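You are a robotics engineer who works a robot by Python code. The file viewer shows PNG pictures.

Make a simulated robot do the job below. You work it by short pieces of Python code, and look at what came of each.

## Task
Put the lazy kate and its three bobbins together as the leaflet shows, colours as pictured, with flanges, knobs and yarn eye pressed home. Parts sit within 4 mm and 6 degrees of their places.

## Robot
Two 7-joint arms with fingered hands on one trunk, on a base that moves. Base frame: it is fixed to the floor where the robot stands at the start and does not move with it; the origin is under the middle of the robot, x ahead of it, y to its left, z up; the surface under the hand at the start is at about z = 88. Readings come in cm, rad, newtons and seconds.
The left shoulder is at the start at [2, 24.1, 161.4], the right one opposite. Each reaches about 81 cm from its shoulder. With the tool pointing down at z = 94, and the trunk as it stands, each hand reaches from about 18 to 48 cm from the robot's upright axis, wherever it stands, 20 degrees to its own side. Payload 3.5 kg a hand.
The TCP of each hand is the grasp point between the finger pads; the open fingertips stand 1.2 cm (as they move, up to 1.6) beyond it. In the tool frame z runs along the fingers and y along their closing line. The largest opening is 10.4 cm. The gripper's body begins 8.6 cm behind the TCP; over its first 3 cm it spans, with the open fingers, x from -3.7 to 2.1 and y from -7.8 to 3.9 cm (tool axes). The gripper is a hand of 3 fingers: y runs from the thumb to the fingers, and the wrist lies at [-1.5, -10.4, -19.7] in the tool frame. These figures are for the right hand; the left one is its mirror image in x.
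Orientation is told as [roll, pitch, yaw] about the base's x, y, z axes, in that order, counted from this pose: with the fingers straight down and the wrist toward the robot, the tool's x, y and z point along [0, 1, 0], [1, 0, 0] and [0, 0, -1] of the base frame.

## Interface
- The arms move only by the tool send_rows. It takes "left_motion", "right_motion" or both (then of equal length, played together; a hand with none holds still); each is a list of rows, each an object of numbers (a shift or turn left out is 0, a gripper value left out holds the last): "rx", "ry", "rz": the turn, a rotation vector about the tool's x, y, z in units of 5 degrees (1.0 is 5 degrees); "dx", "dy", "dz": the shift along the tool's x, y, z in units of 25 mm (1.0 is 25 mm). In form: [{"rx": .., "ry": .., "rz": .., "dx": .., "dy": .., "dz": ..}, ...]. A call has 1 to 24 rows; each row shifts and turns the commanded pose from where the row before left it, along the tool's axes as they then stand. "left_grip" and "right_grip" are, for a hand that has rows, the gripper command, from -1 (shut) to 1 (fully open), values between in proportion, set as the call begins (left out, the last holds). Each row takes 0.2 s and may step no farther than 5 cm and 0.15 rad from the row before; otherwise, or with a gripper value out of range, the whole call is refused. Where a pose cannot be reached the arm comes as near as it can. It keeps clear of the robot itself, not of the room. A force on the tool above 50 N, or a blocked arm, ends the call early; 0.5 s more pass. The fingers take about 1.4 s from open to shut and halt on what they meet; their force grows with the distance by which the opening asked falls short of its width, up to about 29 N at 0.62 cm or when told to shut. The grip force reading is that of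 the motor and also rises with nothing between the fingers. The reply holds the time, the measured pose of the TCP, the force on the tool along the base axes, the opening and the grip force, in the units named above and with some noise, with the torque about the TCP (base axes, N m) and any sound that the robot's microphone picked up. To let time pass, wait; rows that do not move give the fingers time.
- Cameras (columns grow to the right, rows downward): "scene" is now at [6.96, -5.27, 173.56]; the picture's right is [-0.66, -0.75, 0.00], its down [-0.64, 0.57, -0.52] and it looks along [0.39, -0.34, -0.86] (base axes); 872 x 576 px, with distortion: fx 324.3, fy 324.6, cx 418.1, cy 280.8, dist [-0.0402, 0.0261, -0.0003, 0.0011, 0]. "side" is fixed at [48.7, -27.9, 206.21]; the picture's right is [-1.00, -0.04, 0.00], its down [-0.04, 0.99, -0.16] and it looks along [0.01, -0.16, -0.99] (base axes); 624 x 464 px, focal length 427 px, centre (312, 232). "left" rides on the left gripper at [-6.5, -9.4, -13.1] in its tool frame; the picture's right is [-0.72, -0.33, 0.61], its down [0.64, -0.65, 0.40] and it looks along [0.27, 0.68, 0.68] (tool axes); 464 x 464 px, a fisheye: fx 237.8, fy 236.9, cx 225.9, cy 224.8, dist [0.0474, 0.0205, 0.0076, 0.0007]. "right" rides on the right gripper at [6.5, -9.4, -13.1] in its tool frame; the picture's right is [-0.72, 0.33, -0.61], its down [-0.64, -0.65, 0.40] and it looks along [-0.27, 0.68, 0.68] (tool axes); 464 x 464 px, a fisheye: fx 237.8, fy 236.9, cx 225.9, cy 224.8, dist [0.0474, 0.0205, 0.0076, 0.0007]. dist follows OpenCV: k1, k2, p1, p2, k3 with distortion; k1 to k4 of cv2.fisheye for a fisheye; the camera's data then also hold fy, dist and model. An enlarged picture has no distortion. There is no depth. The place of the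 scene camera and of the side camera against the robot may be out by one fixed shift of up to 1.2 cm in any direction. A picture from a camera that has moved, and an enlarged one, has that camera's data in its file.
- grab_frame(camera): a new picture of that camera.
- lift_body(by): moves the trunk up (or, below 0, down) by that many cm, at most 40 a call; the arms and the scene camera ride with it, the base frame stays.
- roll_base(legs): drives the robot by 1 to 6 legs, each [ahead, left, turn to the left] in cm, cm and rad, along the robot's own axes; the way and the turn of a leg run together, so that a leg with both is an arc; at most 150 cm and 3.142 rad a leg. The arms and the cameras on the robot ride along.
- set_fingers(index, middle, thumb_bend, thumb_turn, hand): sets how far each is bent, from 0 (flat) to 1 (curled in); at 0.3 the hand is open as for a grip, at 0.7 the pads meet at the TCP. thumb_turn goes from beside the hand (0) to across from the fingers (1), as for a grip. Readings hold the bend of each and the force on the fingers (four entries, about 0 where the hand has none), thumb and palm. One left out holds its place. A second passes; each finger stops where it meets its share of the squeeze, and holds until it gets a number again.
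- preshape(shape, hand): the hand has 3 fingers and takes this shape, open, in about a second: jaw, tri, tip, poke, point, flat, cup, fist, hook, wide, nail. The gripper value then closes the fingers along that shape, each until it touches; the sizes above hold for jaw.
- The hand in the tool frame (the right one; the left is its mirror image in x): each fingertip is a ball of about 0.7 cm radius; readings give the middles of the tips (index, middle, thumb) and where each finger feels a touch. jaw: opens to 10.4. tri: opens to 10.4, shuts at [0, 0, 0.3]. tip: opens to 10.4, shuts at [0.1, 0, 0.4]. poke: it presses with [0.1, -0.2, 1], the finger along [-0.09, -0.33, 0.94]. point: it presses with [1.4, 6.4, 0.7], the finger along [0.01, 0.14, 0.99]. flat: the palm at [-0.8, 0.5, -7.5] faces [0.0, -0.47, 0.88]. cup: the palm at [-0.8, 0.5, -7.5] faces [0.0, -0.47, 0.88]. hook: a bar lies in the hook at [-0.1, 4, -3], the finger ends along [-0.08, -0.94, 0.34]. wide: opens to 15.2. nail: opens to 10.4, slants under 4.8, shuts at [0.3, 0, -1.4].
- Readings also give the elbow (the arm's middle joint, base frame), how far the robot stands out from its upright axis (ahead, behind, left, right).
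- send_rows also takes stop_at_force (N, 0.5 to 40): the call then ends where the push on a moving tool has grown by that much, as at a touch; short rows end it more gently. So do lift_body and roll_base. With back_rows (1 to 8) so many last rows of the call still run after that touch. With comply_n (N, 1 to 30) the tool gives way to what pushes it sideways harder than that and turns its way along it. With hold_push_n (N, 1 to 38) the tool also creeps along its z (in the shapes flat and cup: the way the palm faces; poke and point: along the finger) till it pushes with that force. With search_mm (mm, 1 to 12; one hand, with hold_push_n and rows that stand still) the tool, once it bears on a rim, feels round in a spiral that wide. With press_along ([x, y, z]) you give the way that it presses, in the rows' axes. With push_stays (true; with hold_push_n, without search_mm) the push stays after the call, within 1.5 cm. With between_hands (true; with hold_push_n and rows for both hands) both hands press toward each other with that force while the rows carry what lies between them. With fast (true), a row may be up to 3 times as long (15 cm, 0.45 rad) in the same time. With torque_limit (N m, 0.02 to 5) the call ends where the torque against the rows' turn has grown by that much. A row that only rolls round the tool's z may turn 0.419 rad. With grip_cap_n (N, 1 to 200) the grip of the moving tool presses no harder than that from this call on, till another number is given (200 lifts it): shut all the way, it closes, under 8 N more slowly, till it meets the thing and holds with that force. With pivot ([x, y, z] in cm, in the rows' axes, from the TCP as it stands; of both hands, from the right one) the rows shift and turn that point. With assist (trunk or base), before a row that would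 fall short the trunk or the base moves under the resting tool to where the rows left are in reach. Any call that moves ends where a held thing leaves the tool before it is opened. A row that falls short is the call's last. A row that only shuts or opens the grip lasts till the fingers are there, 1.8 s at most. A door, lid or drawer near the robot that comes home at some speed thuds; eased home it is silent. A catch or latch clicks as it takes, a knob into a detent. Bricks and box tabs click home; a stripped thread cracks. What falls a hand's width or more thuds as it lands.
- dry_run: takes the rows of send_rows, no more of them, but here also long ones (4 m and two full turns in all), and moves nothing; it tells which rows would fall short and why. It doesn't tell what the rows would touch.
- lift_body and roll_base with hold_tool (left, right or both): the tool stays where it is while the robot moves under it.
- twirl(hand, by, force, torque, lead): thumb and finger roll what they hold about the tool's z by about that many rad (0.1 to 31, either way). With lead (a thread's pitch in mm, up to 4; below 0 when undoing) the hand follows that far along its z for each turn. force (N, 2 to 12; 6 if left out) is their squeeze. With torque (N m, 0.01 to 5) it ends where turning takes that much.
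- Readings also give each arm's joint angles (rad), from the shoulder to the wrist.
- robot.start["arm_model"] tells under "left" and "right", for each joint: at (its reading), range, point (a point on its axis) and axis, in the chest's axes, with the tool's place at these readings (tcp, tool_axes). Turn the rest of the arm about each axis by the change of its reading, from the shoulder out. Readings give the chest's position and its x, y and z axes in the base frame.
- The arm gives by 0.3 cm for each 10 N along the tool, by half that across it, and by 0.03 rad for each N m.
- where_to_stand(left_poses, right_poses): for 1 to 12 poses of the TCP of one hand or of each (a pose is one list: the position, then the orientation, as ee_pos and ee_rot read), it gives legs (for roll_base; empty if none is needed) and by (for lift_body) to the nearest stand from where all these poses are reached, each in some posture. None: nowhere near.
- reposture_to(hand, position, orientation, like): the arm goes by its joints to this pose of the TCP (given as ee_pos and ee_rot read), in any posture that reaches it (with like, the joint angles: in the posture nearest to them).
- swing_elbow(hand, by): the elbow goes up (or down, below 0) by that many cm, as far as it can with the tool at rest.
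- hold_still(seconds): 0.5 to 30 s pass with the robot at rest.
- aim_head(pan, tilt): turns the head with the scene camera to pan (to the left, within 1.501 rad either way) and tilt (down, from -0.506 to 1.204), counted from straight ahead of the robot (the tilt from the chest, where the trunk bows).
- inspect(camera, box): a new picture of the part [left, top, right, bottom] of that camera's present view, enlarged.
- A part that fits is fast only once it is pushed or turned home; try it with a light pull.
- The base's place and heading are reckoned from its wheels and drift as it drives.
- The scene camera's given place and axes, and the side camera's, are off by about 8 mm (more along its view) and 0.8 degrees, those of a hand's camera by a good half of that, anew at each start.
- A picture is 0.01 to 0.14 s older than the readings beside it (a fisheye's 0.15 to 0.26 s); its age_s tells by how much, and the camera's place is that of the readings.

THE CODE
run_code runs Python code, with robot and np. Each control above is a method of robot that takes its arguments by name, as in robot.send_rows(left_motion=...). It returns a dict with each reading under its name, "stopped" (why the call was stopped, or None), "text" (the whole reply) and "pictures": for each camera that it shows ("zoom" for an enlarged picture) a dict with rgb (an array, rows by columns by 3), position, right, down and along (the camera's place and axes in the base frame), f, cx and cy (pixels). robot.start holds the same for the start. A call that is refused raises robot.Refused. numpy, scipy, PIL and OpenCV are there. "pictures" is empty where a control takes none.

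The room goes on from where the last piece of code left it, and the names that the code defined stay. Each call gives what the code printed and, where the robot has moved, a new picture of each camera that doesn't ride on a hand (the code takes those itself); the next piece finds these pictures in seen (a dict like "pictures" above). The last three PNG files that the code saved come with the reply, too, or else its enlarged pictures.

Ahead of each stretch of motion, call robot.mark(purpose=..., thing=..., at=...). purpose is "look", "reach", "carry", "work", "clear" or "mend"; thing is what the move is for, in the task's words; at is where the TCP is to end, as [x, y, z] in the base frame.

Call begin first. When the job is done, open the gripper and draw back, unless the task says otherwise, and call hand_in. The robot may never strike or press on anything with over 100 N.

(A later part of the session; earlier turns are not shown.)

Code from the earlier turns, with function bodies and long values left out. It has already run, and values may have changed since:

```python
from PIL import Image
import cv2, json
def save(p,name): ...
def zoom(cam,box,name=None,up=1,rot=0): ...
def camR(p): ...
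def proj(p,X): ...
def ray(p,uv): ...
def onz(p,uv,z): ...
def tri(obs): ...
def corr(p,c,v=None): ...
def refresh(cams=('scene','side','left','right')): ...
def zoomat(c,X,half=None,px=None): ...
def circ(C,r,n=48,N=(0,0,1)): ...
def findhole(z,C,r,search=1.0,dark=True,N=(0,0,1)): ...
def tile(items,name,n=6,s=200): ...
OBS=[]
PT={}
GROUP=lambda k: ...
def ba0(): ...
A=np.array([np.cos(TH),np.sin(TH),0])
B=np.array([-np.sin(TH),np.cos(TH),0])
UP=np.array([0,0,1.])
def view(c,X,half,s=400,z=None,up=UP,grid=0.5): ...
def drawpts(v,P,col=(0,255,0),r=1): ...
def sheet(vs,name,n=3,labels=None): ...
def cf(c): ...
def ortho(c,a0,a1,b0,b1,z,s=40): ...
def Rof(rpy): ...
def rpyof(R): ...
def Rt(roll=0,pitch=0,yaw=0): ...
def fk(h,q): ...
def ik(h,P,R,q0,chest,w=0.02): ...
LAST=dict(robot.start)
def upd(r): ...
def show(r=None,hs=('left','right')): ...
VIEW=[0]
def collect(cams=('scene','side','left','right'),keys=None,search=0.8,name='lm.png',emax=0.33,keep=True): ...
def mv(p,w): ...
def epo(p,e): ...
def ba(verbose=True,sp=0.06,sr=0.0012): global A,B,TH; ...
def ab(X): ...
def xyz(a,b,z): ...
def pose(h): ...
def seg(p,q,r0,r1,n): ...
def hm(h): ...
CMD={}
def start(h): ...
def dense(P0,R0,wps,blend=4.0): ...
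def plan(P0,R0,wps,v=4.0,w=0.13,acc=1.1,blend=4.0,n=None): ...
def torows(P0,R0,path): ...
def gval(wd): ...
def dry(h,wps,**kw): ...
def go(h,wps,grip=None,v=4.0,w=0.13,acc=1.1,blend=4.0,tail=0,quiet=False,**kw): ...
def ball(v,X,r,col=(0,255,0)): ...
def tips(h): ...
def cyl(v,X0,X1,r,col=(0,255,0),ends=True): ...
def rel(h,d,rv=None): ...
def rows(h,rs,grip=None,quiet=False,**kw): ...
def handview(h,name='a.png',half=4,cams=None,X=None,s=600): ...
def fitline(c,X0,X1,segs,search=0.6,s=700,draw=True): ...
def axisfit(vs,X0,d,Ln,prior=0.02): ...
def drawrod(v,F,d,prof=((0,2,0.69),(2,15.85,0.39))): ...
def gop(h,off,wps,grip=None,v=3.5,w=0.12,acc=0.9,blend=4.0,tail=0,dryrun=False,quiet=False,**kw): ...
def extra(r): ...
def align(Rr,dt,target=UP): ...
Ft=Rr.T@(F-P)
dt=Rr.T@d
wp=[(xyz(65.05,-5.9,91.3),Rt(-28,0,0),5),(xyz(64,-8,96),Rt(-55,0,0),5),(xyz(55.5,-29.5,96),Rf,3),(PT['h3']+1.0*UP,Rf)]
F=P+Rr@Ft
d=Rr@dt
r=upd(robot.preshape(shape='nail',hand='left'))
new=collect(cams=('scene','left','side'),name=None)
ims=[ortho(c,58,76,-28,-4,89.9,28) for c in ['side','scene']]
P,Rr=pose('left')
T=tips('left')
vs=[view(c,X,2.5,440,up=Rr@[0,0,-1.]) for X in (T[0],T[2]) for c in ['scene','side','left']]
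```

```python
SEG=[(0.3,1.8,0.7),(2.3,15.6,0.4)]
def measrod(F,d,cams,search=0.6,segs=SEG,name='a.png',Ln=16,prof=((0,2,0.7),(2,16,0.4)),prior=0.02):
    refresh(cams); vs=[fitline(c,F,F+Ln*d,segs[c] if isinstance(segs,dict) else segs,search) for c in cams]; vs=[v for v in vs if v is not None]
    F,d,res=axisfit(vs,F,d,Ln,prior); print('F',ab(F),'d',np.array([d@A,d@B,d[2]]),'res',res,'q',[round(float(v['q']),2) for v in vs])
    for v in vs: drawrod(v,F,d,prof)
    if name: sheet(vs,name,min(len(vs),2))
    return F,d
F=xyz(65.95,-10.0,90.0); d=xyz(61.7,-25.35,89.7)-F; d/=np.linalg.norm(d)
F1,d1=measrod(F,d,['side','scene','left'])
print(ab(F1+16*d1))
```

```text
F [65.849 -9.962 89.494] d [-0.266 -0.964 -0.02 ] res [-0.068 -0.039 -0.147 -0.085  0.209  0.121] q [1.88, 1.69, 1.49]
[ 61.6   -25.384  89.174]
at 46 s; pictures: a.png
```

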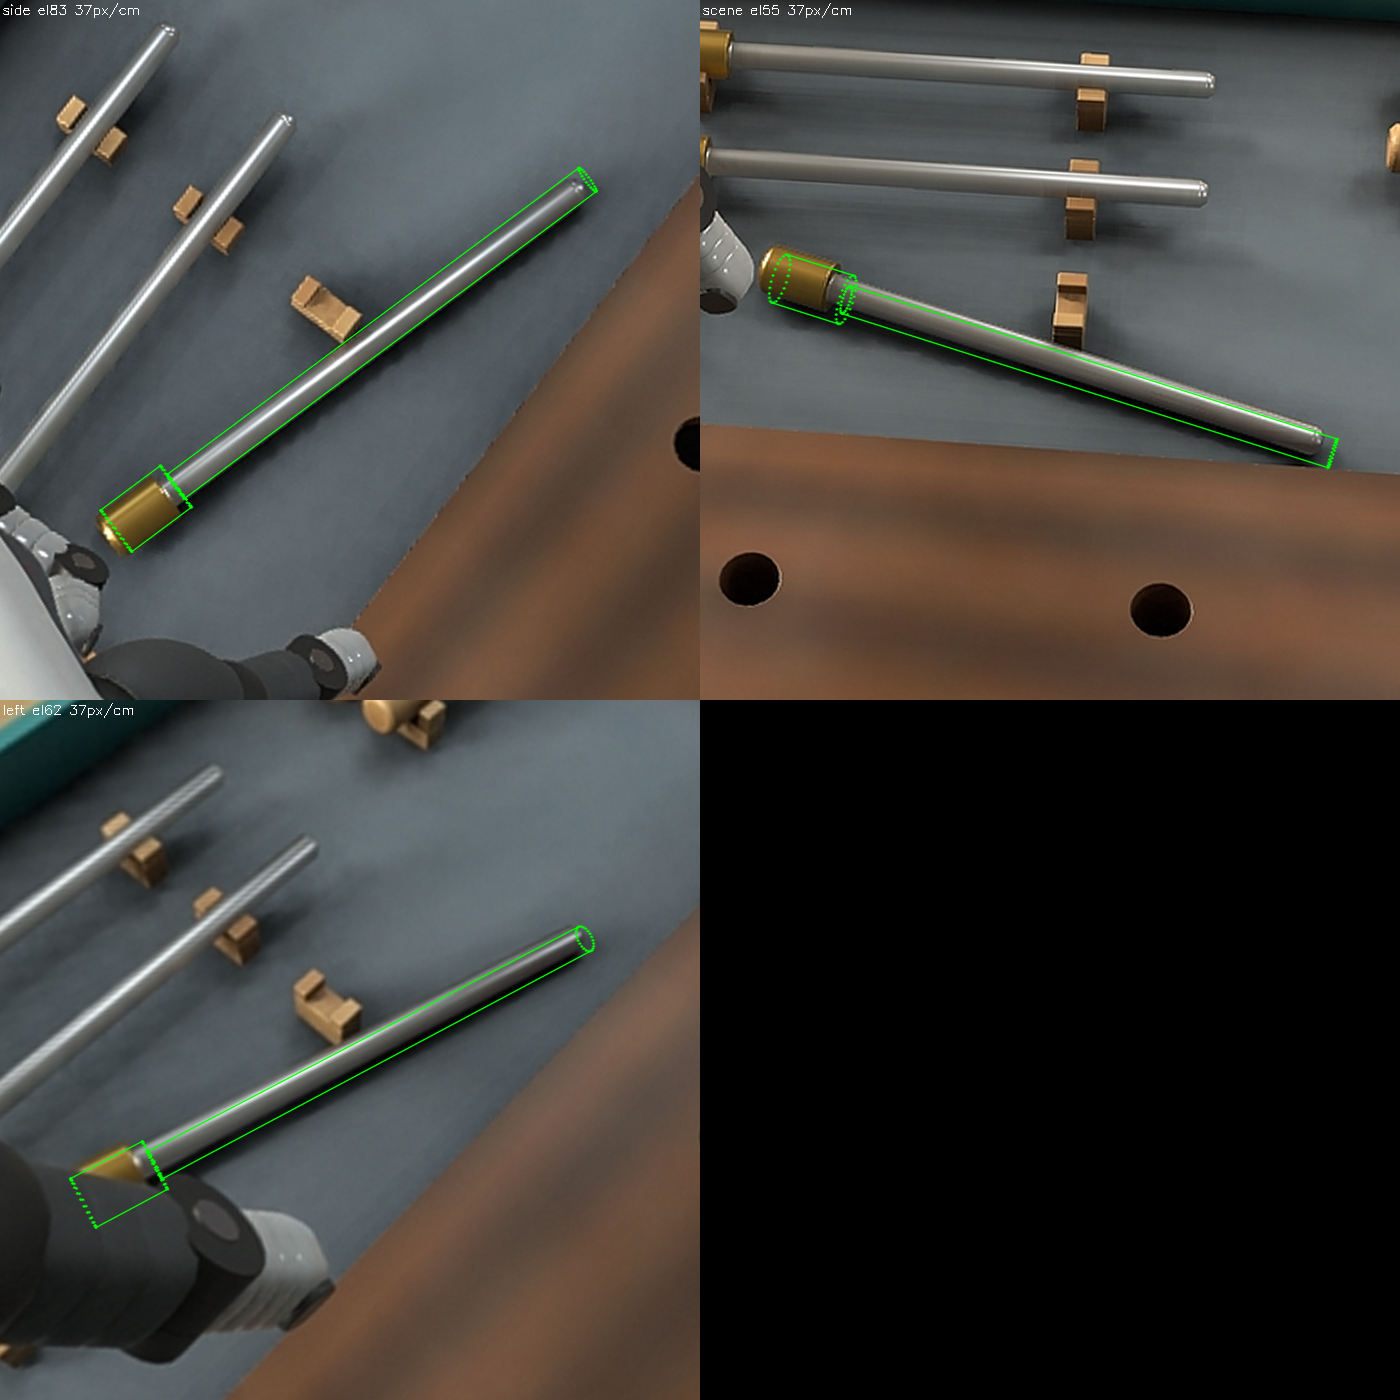

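```python
for i in range(3):
    for c in['scene','left']:
        p=robot.grab_frame(camera=c)['pictures'][c]; print(c,p['position'],p['along'],p['age_s'])
F1=xyz(65.93,-9.72,89.95); d1=xyz(61.68,-25.15,89.65)-F1; d1/=np.linalg.norm(d1)
G=F1+6.5*d1; YAW1=-np.degrees(np.arctan2(-d1@A,-d1@B)); print(ab(G),YAW1)
robot.mark(purpose='mend',thing='first rod',at=list(G))
r=go('left',[(G+3.0*UP,Rt(0,0,YAW1))],grip=gval(1.8),v=3,acc=0.8,tail=1); print(LAST['left_fingertips'],LAST['left_bend'])
P,Rr=pose('left'); T=tips('left'); print([ab(t) for t in T])
refresh()
vs=[view(c,P+Rr@[0,0,0],4.5,660) for c in ['left','scene']]
for v in vs:
    for X in T: ball(v,X,0.65)
    drawrod(v,F1,d1,((0,2,0.7),(2,16,0.4)))
sheet(vs,'b.png',2)
```

```text
scene [ 14.01 -29.75 143.72] [ 0.497 -0.212 -0.842] 0.098
left [ 47.49 -29.88 113.56] [ 0.57  -0.41  -0.712] 0.196
scene [ 14.01 -29.75 143.72] [ 0.497 -0.212 -0.842] 0.096
left [ 47.49 -29.88 113.56] [ 0.57  -0.41  -0.712] 0.194
scene [ 14.01 -29.75 143.72] [ 0.497 -0.212 -0.842] 0.118
left [ 47.49 -29.88 113.56] [ 0.57  -0.41  -0.712] 0.183
[ 64.204 -15.986  89.828] -15.399550984673462
10 rows; miss [-0.002  0.026 -0.242] [ 0.13 -0.11  0.11]
t 51.5 stopped: None
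  left pos [ 64.202 -15.959  92.586] rpy [  0.2   0.  -15.3] F [0.7, -0.2, -0.1] w 1.74 gf 0.0 q [0.607, 0.202, -0.763, 1.578, 0.211, -1.272, 0.518] elb [ 34.   6. 107.]
[[-0.3, 1.59, -1.35], [0.92, -0.38, -4.75], [-0.19, -1.72, -1.48]] [0.73, 0.93, 0.5, 1.0]
[array([ 65.656, -16.672,  93.935]), array([ 64.075, -14.985,  97.339]), array([ 62.492, -15.693,  94.066])]
at 51 s; pictures: scene, side, b.png
```

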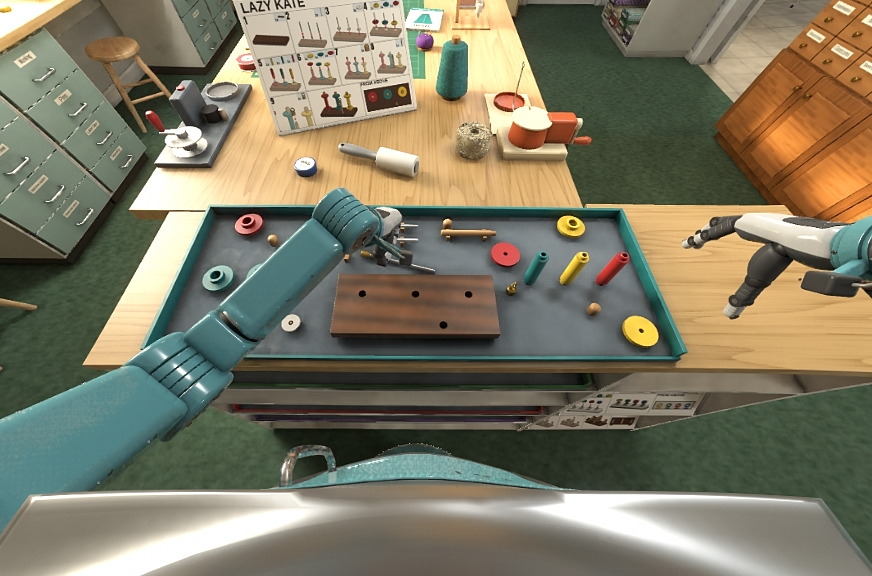

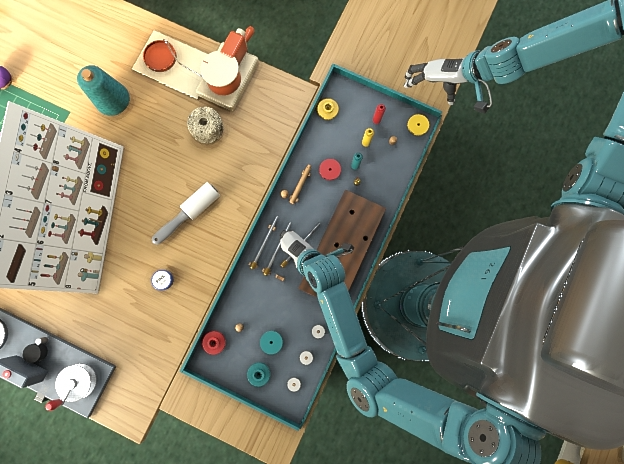

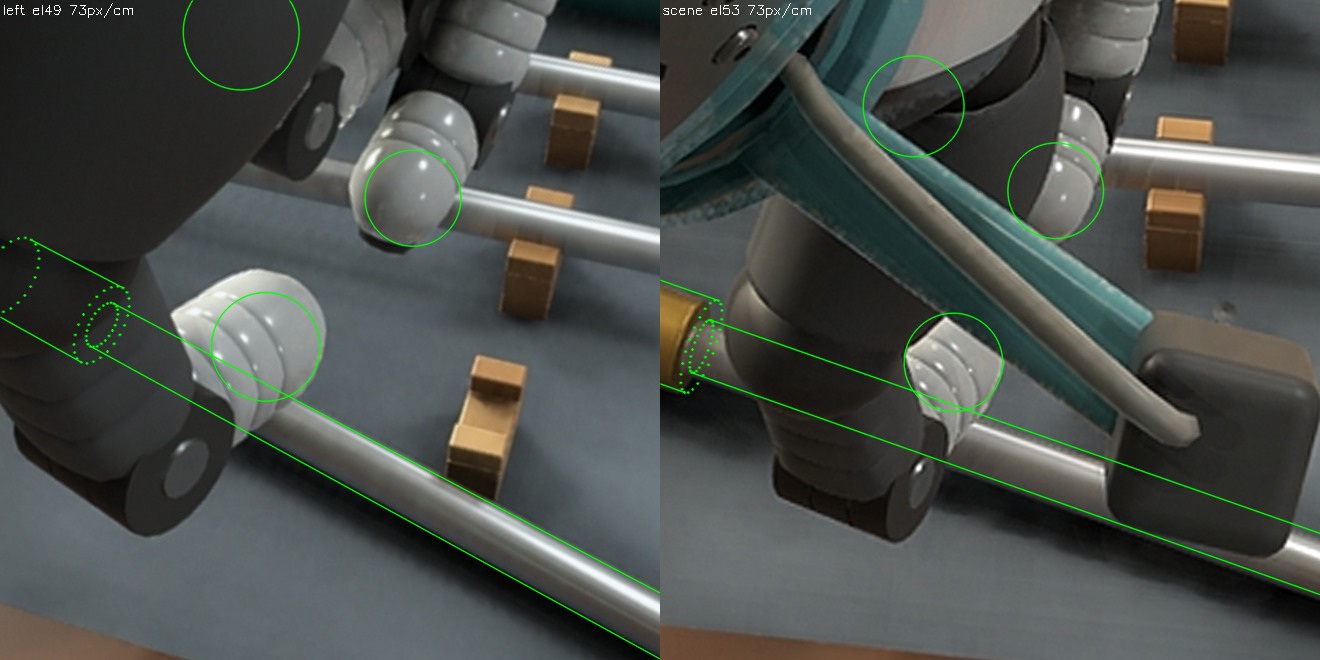

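```python
X,e=tri([(vs[0],(187,468)),(vs[1],(259,468))]); print('IP pin',ab(X),Rr.T@(X-P),e)
vv=[view(c,P+Rr@[0,-3.5,-3],6,660) for c in ['left','scene']]
for v in vv:
    for y in(-4,-5,-6):
        drawpts(v,[P+Rr@[0,y,z] for z in np.arange(-6,0,0.25)],(255,255,0))
    drawpts(v,[P+Rr@[0,y,-3.6] for y in np.arange(-6,0,0.25)],(255,0,0))
sheet(vv,'b.png',2)
im=ortho('side',45,62,-38,-4,92.14,36); Image.fromarray(im).save('a.png')
```

```text
IP pin [ 60.414 -15.543  94.421] [-0.592 -3.764 -1.837] [np.float64(0.05586088534296658), np.float64(0.05586088534297563)]
at 51 s; pictures: b.png, a.png
```

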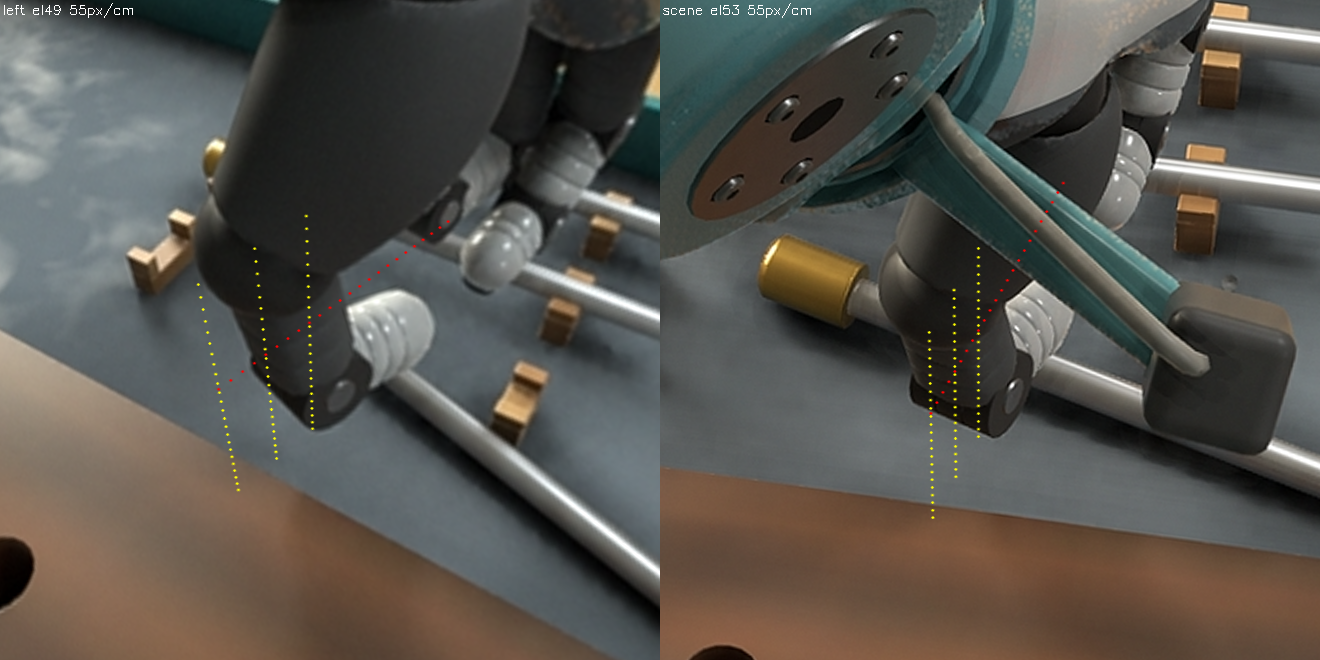

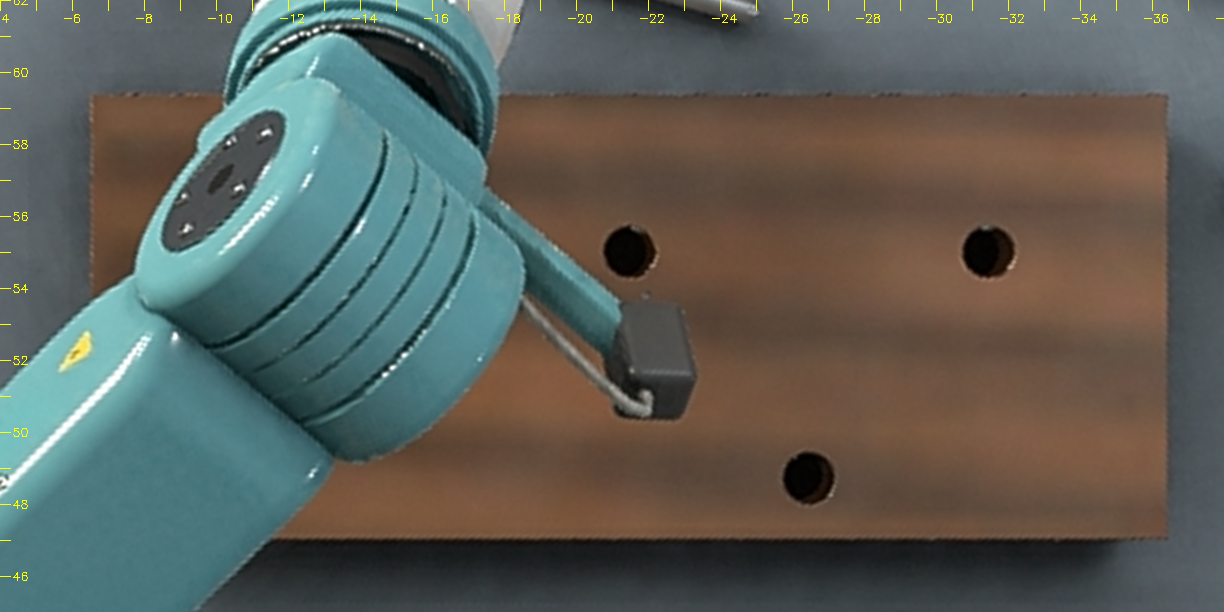

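```python
def ortho(c,a0,a1,b0,b1,z,s=40):
    X=xyz((a0+a1)/2,(b0+b1)/2,z); zz=zoomat(c,X,max(a1-a0,b1-b0)*0.62); p=corr(zz,c)
    W=int((b1-b0)*s);H=int((a1-a0)*s)
    bb,aa=np.meshgrid(b1-(np.arange(W))/s,a1-np.arange(H)/s)
    Pw=xyz(0,0,z)+aa[...,None]*A+bb[...,None]*B
    uv=proj(p,Pw.reshape(-1,3)).reshape(H,W,2).astype(np.float32)
    im=cv2.remap(zz['rgb'],uv[...,0],uv[...,1],cv2.INTER_CUBIC)
    for a in range(int(np.ceil(a0)),int(a1)+1):
        y=int((a1-a)*s); cv2.line(im,(0,y),(10,y),(255,255,0)); 
        if a%2==0: cv2.putText(im,str(a),(12,y+4),0,0.4,(255,255,0))
    for b in range(int(np.ceil(b0)),int(b1)+1):
        x=int((b1-b)*s); cv2.line(im,(x,0),(x,10),(255,255,0)); 
        if b%2==0: cv2.putText(im,str(b),(x-10,22),0,0.4,(255,255,0))
    return im
P,Rr=pose('left'); G=F1+6.45*d1
tg=G-Rr@np.array([-0.245,-0.065-0.1,0]); dxy=(tg-P)*[1,1,0]; print(ab(tg),dxy)
r=rows('left',[rel('left',dxy-0.6*UP)]+[rel('left',-0.5*UP)]*5+[rel('left',-0.2*UP)]*6,stop_at_force=3)
vs=handview('left',half=4.5)
```

```text
[ 64.441 -15.745  89.83 ] [ 0.304  0.105 -0.   ]
   >> stopped in row 12 (left hand): the force on the tool changed by as much as was asked; the commanded pose now lies on the row's line, as far along as the tool got
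t 54.7 stopped: stopped in row 12 (left hand): the force on the tool changed by as much as was asked; the commanded pose now lies on the row's line, as far along as the tool got
  left pos [ 64.544 -15.869  88.556] rpy [  0.2  -0.1 -15.3] F [-1.2, 1.6, 0.7] w 1.81 gf 0.0 q [0.576, 0.187, -0.775, 1.461, 0.182, -1.143, 0.513] elb [ 33.   6. 107.]
   tips [[-0.3, 1.63, -1.34], [0.92, -0.38, -4.75], [-0.19, -1.72, -1.48]] ff [2.7, 0.0, 0.0, 0.1, 0.0, 0.0] tq [-0.05, -0.07, -0.03]
at 55 s; pictures: scene, side, a.png
```

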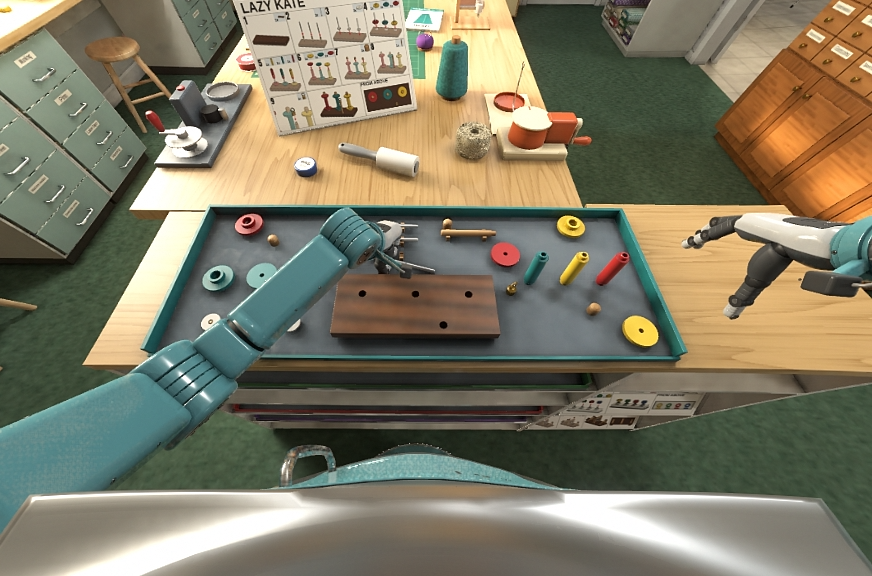

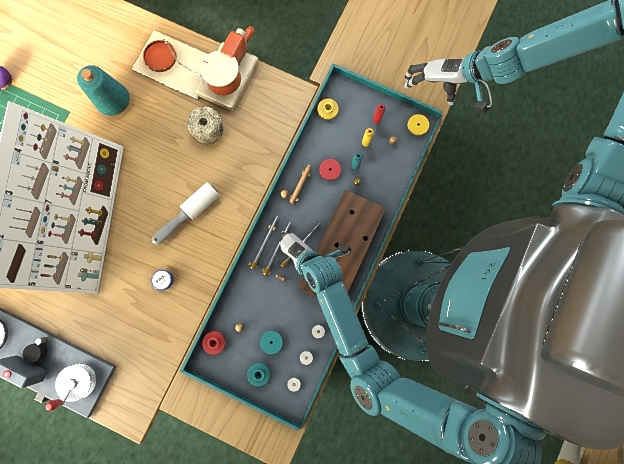

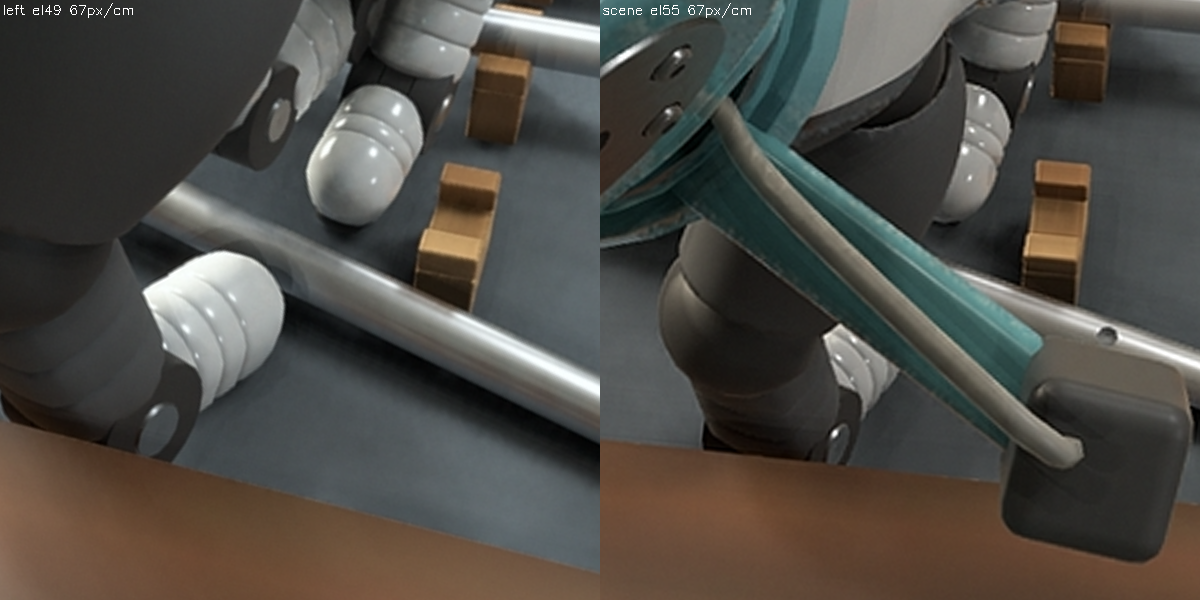

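```python
P,Rr=pose('left'); print(r.get('left_touch'))
for t in r.get('left_touch') or []:
    if t is not None and len(t)==3: print(ab(P+Rr@np.array(t,float)))
im=ortho('side',58,76,-28,-4,90.7,36); Image.fromarray(im).save('a.png')
```

```text
[[0.15, 4.18, -2.38], None, None]
[ 68.611 -16.833  90.941]
at 55 s; pictures: a.png
```

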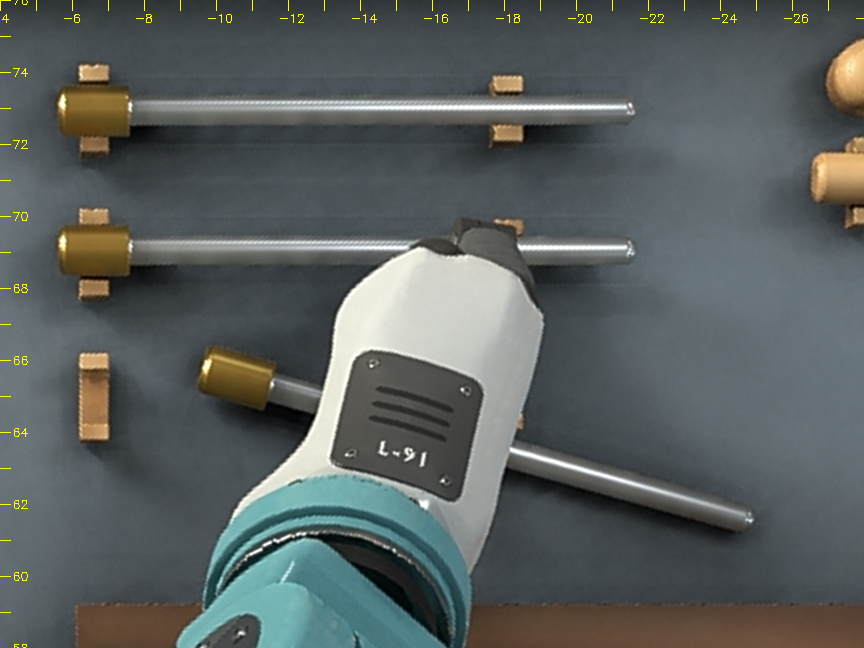

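```python
r=rows('left',[{'dy':-0.2/2.5},{},{}],hold_push_n=3); print(r.get('left_touch'),r.get('left_mean force'))
for t in r.get('left_touch') or []:
    if t is not None: print(ab(pose('left')[0]+pose('left')[1]@np.array(t,float)))
```

```text
t 55.5 stopped: None
  left pos [ 64.408 -15.677  88.386] rpy [  0.2  -0.1 -15.3] F [-0.5, -0.8, 2.2] w 1.9 gf 0.2 q [0.571, 0.192, -0.775, 1.468, 0.18, -1.141, 0.513] elb [ 33.   7. 107.]
   tips [[-0.3, 1.63, -1.34], [0.92, -0.38, -4.75], [-0.19, -1.72, -1.48]] ff [1.9, 0.1, 0.0, 0.0, 0.0, 0.0] tq [-0.06, -0.05, -0.03]
[[-0.63, 1.23, -0.64], None, None] [-0.57, -0.33, 1.74]
[ 65.428 -16.61   89.026]
at 56 s; pictures: scene, side
```

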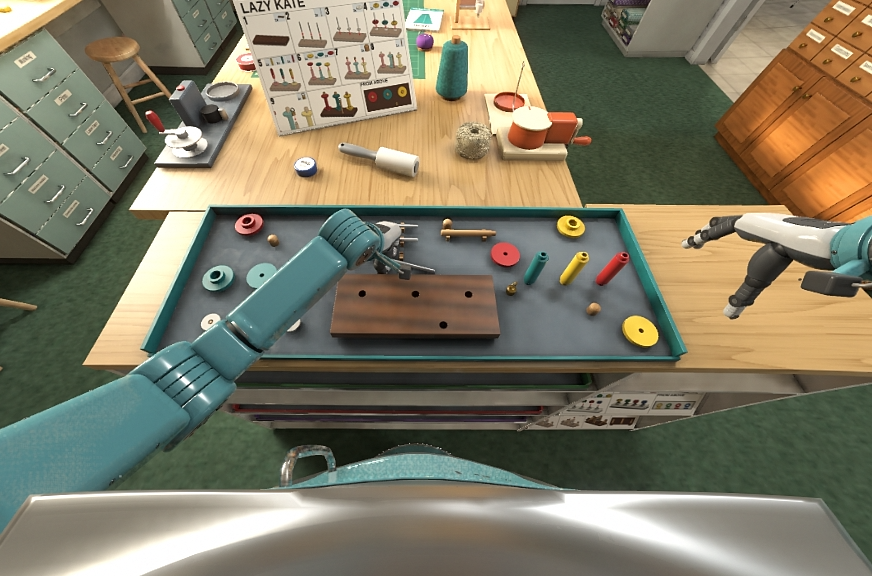

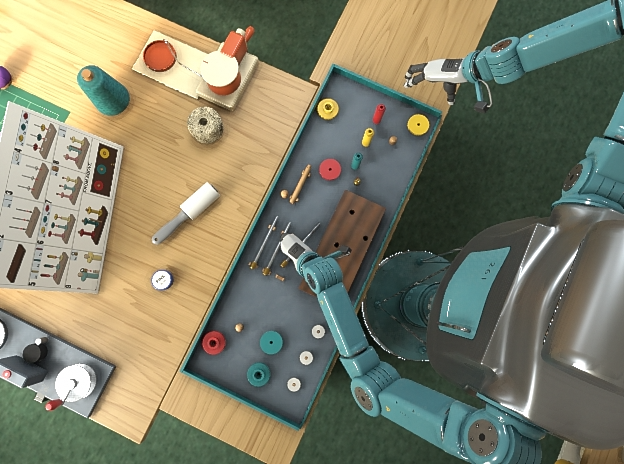

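```python
r=rows('left',[{}],grip=-1,grip_cap_n=5,hold_push_n=3); print(r.get('left_touch'),r.get('left_mean force'),r['left_bend'])
vs=handview('left',half=3.5,X=pose('left')[0]+1.3*UP)
```

```text
t 57.2 stopped: None
  left pos [ 64.402 -15.636  88.366] rpy [  0.1   0.  -15.3] F [0.8, 0.2, 2.8] w 0.47 gf 5.3 q [0.571, 0.192, -0.773, 1.466, 0.182, -1.141, 0.513] elb [ 33.   7. 107.]
   tips [[-0.42, 0.81, -1.43], [1.02, -0.36, -5.21], [-0.35, -1.13, -1.57]] ff [5.5, 0.0, 0.1, 0.0, 3.2, 0.0] tq [0.01, -0.03, 0.04]
[[-0.51, 0.63, -1.09], None, [-0.3, -0.46, -1.43]] None [0.75, 0.96, 0.5, 1.0]
at 57 s; pictures: scene, side, a.png
```

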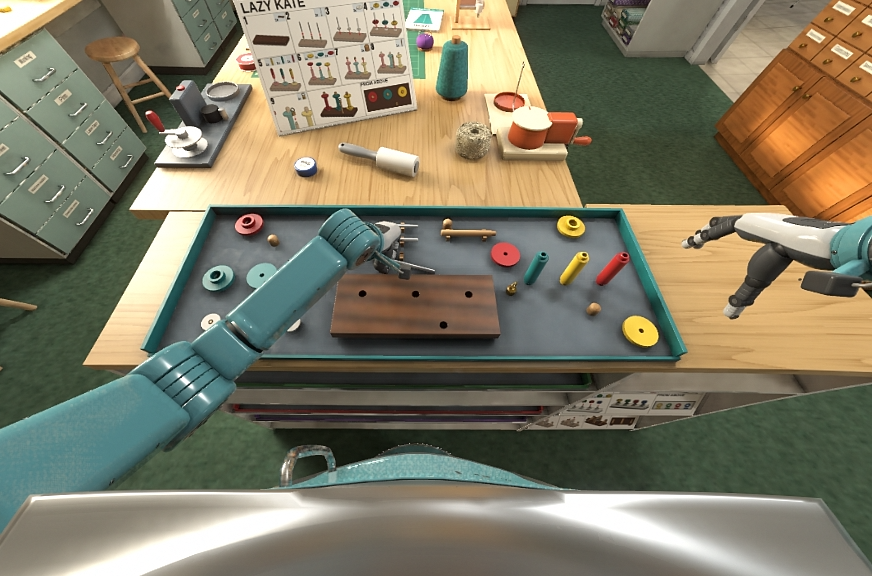

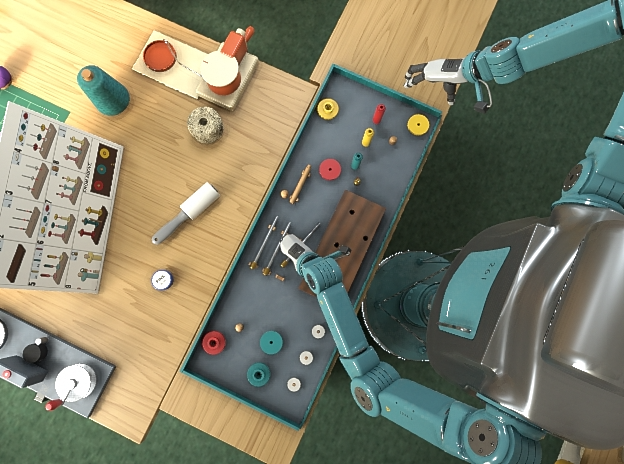

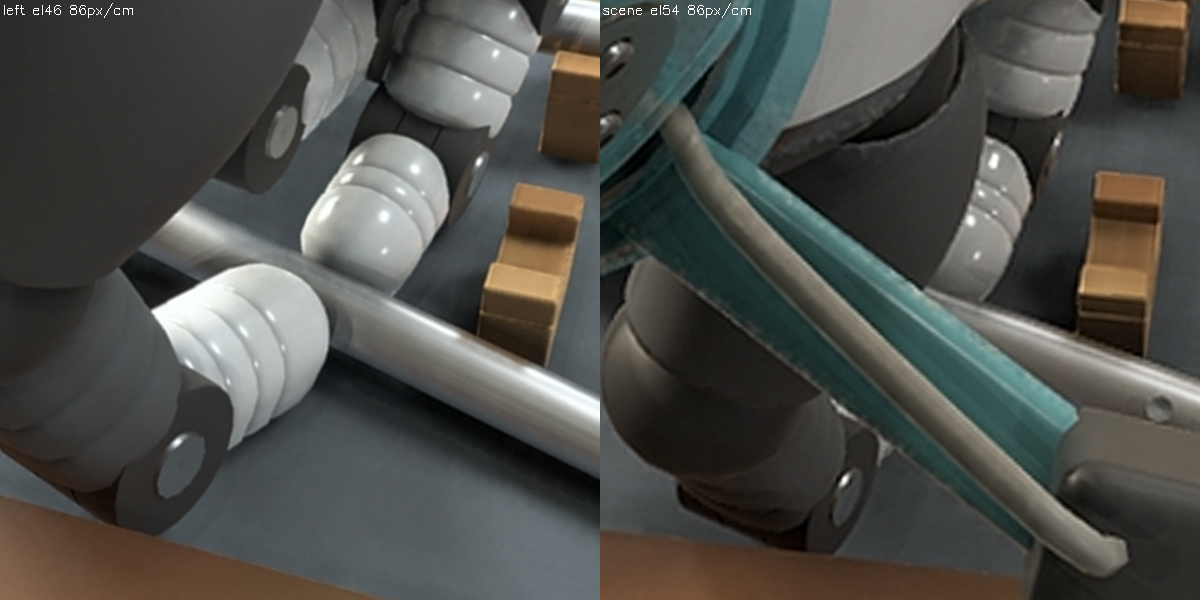

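```python
robot.mark(purpose='carry',thing='first rod',at=list(PT['h3']+7*UP))
r=rows('left',[rel('left',0.4*UP),rel('left',0.8*UP),rel('left',0.8*UP),rel('left',0.5*UP),{}]); print(r.get('left_touch'),r['left_bend'])
P,Rr=pose('left'); G=P+Rr@[-0.38,-0.08,-1.35]
F,d=measrod(G-6.55*d1,d1,['side','left','scene'],0.9)
print('tool',Rr.T@(F+6.55*d-P),Rr.T@d)
```

```text
t 58.5 stopped: None
  left pos [ 64.322 -15.55   90.806] rpy [  0.2   0.1 -15.3] F [-0.2, 0.0, 0.0] w 0.23 gf 4.9 q [0.586, 0.201, -0.761, 1.532, 0.199, -1.216, 0.51] elb [ 34.   6. 107.]
   tips [[-0.4, 0.76, -1.24], [0.92, -0.27, -5.67], [-0.2, -1.12, -1.6]] ff [3.9, 0.1, 0.0, 0.0, 3.8, 0.1] tq [0.01, 0.0, -0.02]
[[-0.02, 0.21, -0.95], None, [-0.2, -0.57, -0.95]] [0.75, 0.99, 0.5, 1.0]
F [65.957 -9.61  92.465] d [-0.3   -0.951 -0.074] res [ 0.002 -0.008  0.026 -0.106 -0.028  0.113] q [1.42, 1.25, 1.26]
tool [-0.363 -0.248 -1.177] [-0.997 -0.039  0.071]
at 59 s; pictures: scene, side, a.png
```

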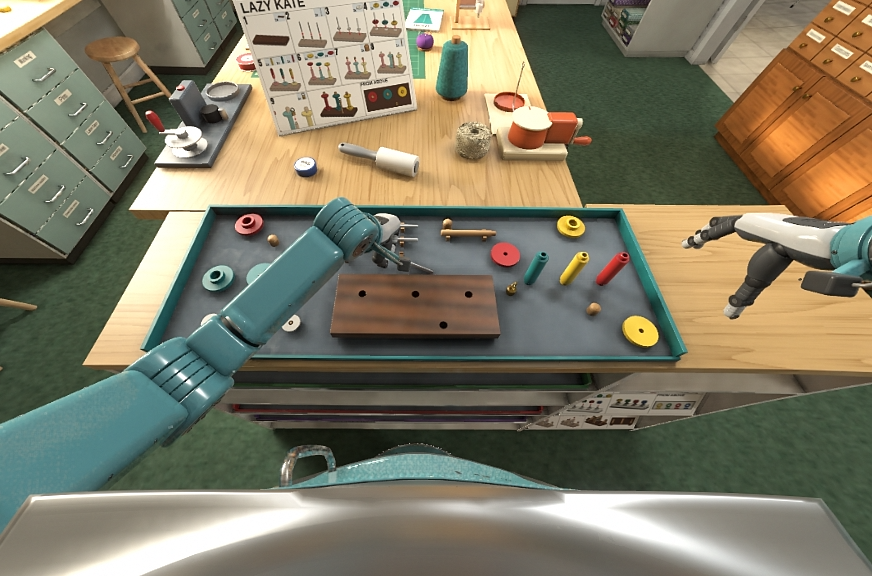

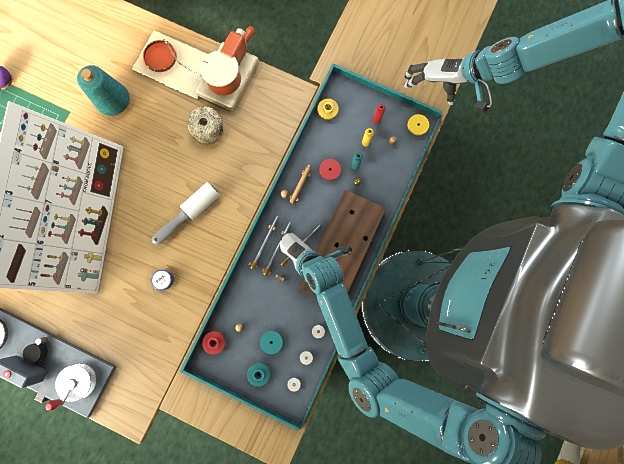

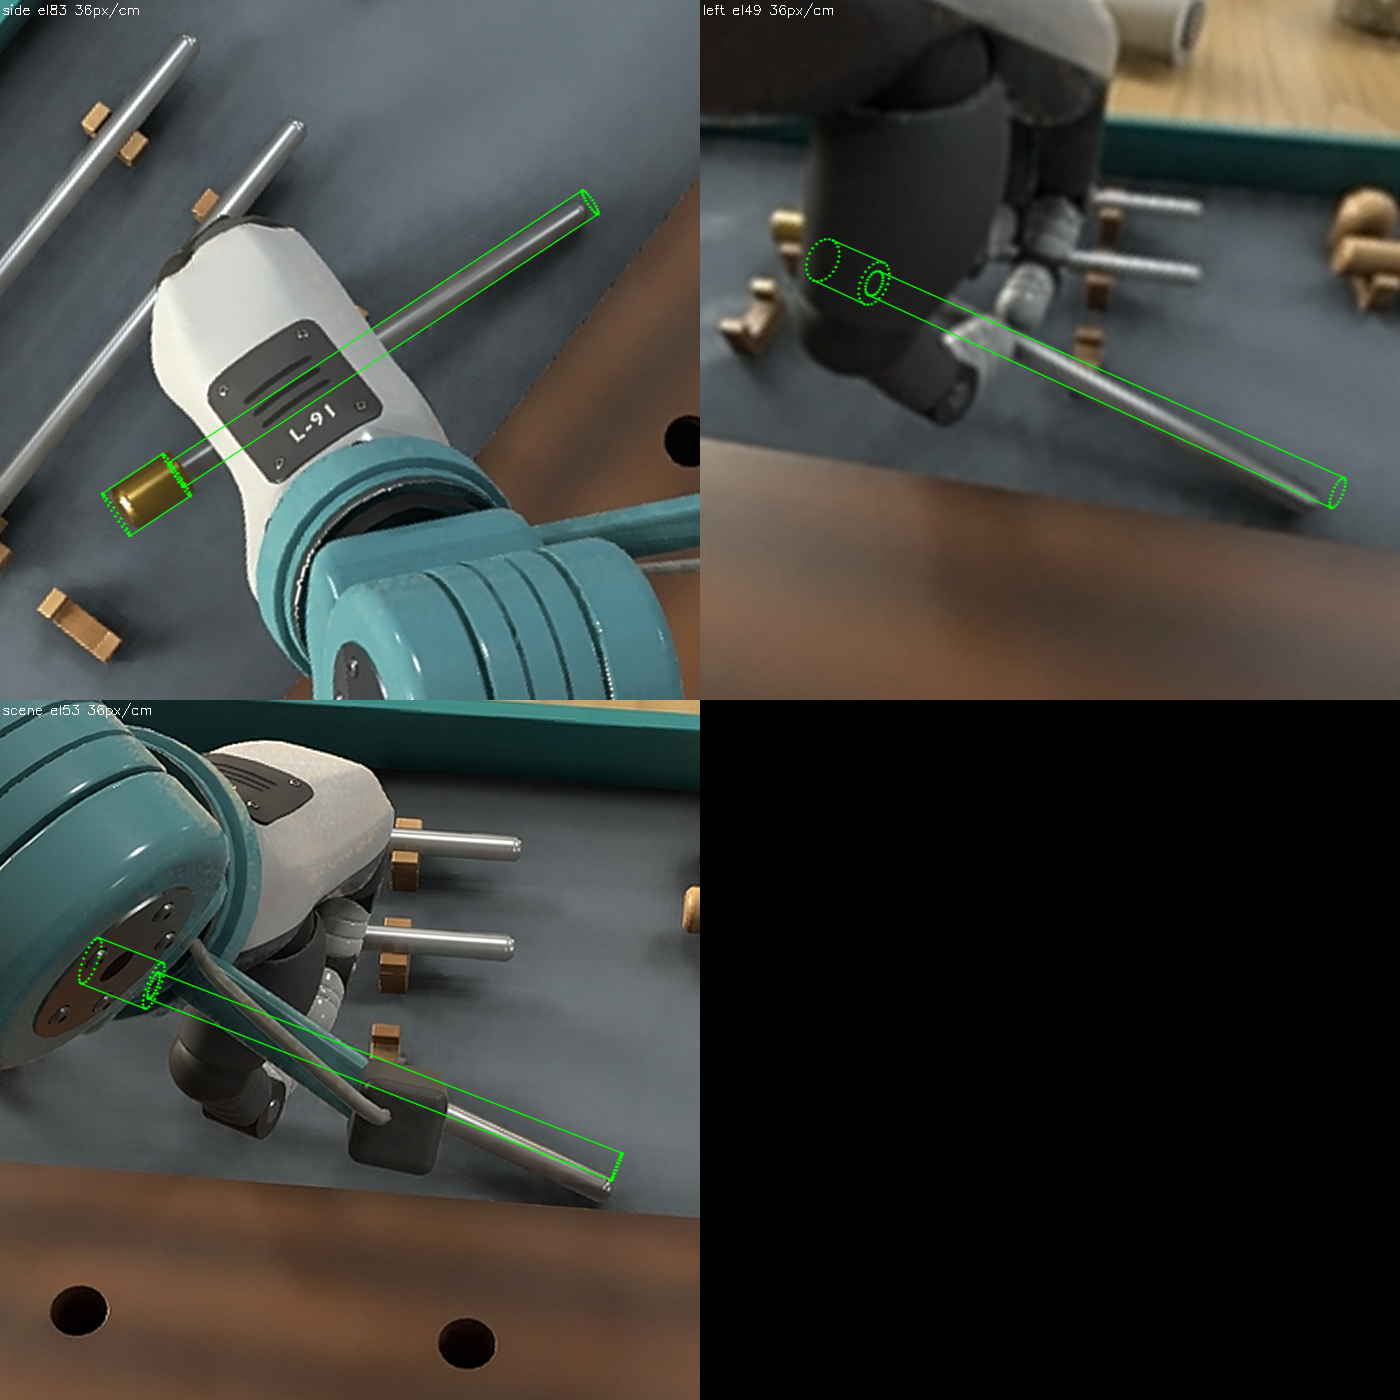

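```python
P,Rr=pose('left'); G=P+Rr@[-0.3,-0.2,-1.1]
dd=xyz(61.3,-24.7,89.6)-G; dd/=np.linalg.norm(dd)
F,d=measrod(G-6.3*dd,dd,['side','left','scene'],0.35,segs={'side':SEG,'left':[(7.2,14.5,0.4)],'scene':[(11,15.6,0.4)]},name=None)
print('tool',Rr.T@(F+6.3*d-P),Rr.T@d,ab(F+16*d))
vs=[view('left',G,2.2,600),view('left',G+5*d,6,600),view('scene',G+5*d,6,600),view('side',G+1.5*d,9,600)]
for v in vs[1:]: drawrod(v,F,d,((0,2,0.7),(2,16,0.4)))
sheet(vs,'a.png',2)
```

```text
F [65.824 -9.837 93.031] d [-0.284 -0.937 -0.202] res [ 0.001  0.005  0.022  0.067 -0.061 -0.033] q [1.34, 1.25, 1.45]
tool [-0.258 -0.228 -0.952] [-0.98  -0.026  0.199] [ 61.281 -24.834  89.797]
at 59 s; pictures: a.png
```

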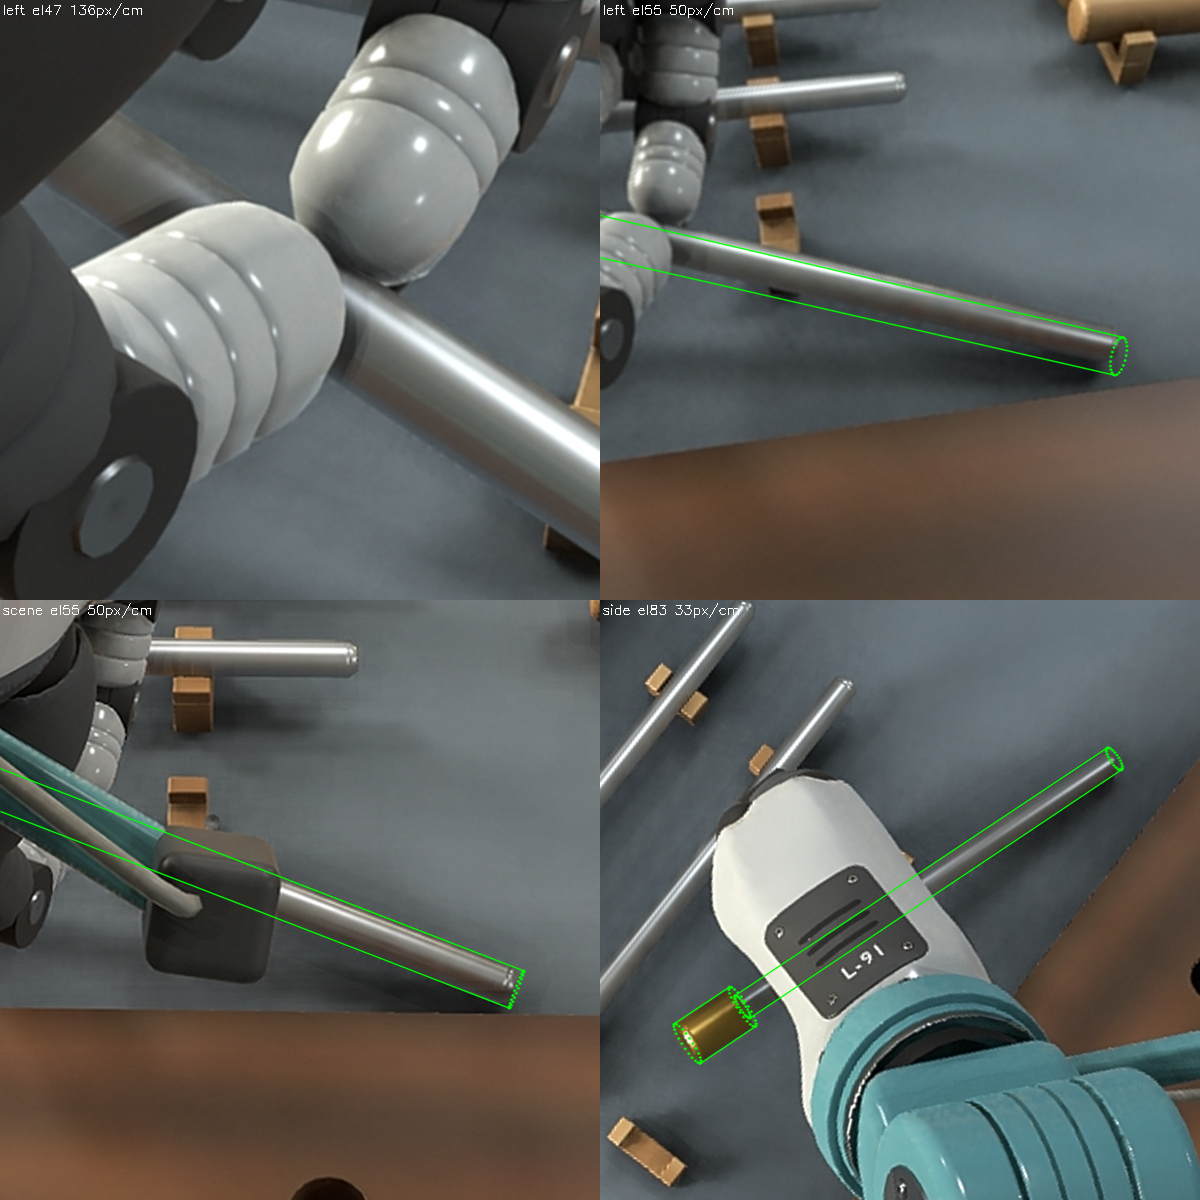

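```python
v0=view('left',G,2.2,600); s0=view('side',F+1*d,2.2,600)
r=upd(robot.hold_still(seconds=1.5)); extra(r); show(hs=('left',)); print(r.get('left_touch'),LAST['left_fingertips'],LAST['left_finger forces'],r.get('left_mean force'))
refresh(['left','side']); v1=view('left',G,2.2,600); s1=view('side',F+1*d,2.2,600)
sheet([v0,v1,s0,s1],'a.png',2)
```

```text
t 60.0 stopped: None
  left pos [ 64.33  -15.569  90.816] rpy [  0.2   0.  -15.3] F [-0.8, 0.2, -1.3] w 0.23 gf 5.2 q [0.586, 0.201, -0.761, 1.532, 0.199, -1.216, 0.51] elb [ 34.   6. 107.]
[[0.01, 0.24, -0.93], None, [-0.17, -0.47, -0.97]] [[-0.4, 0.76, -1.24], [0.92, -0.27, -5.67], [-0.2, -1.12, -1.6]] [3.8, 0.1, 0.0, 0.0, 4.0, 0.0] [0.2, -0.21, -0.7]
at 60 s; pictures: scene, side, a.png
```

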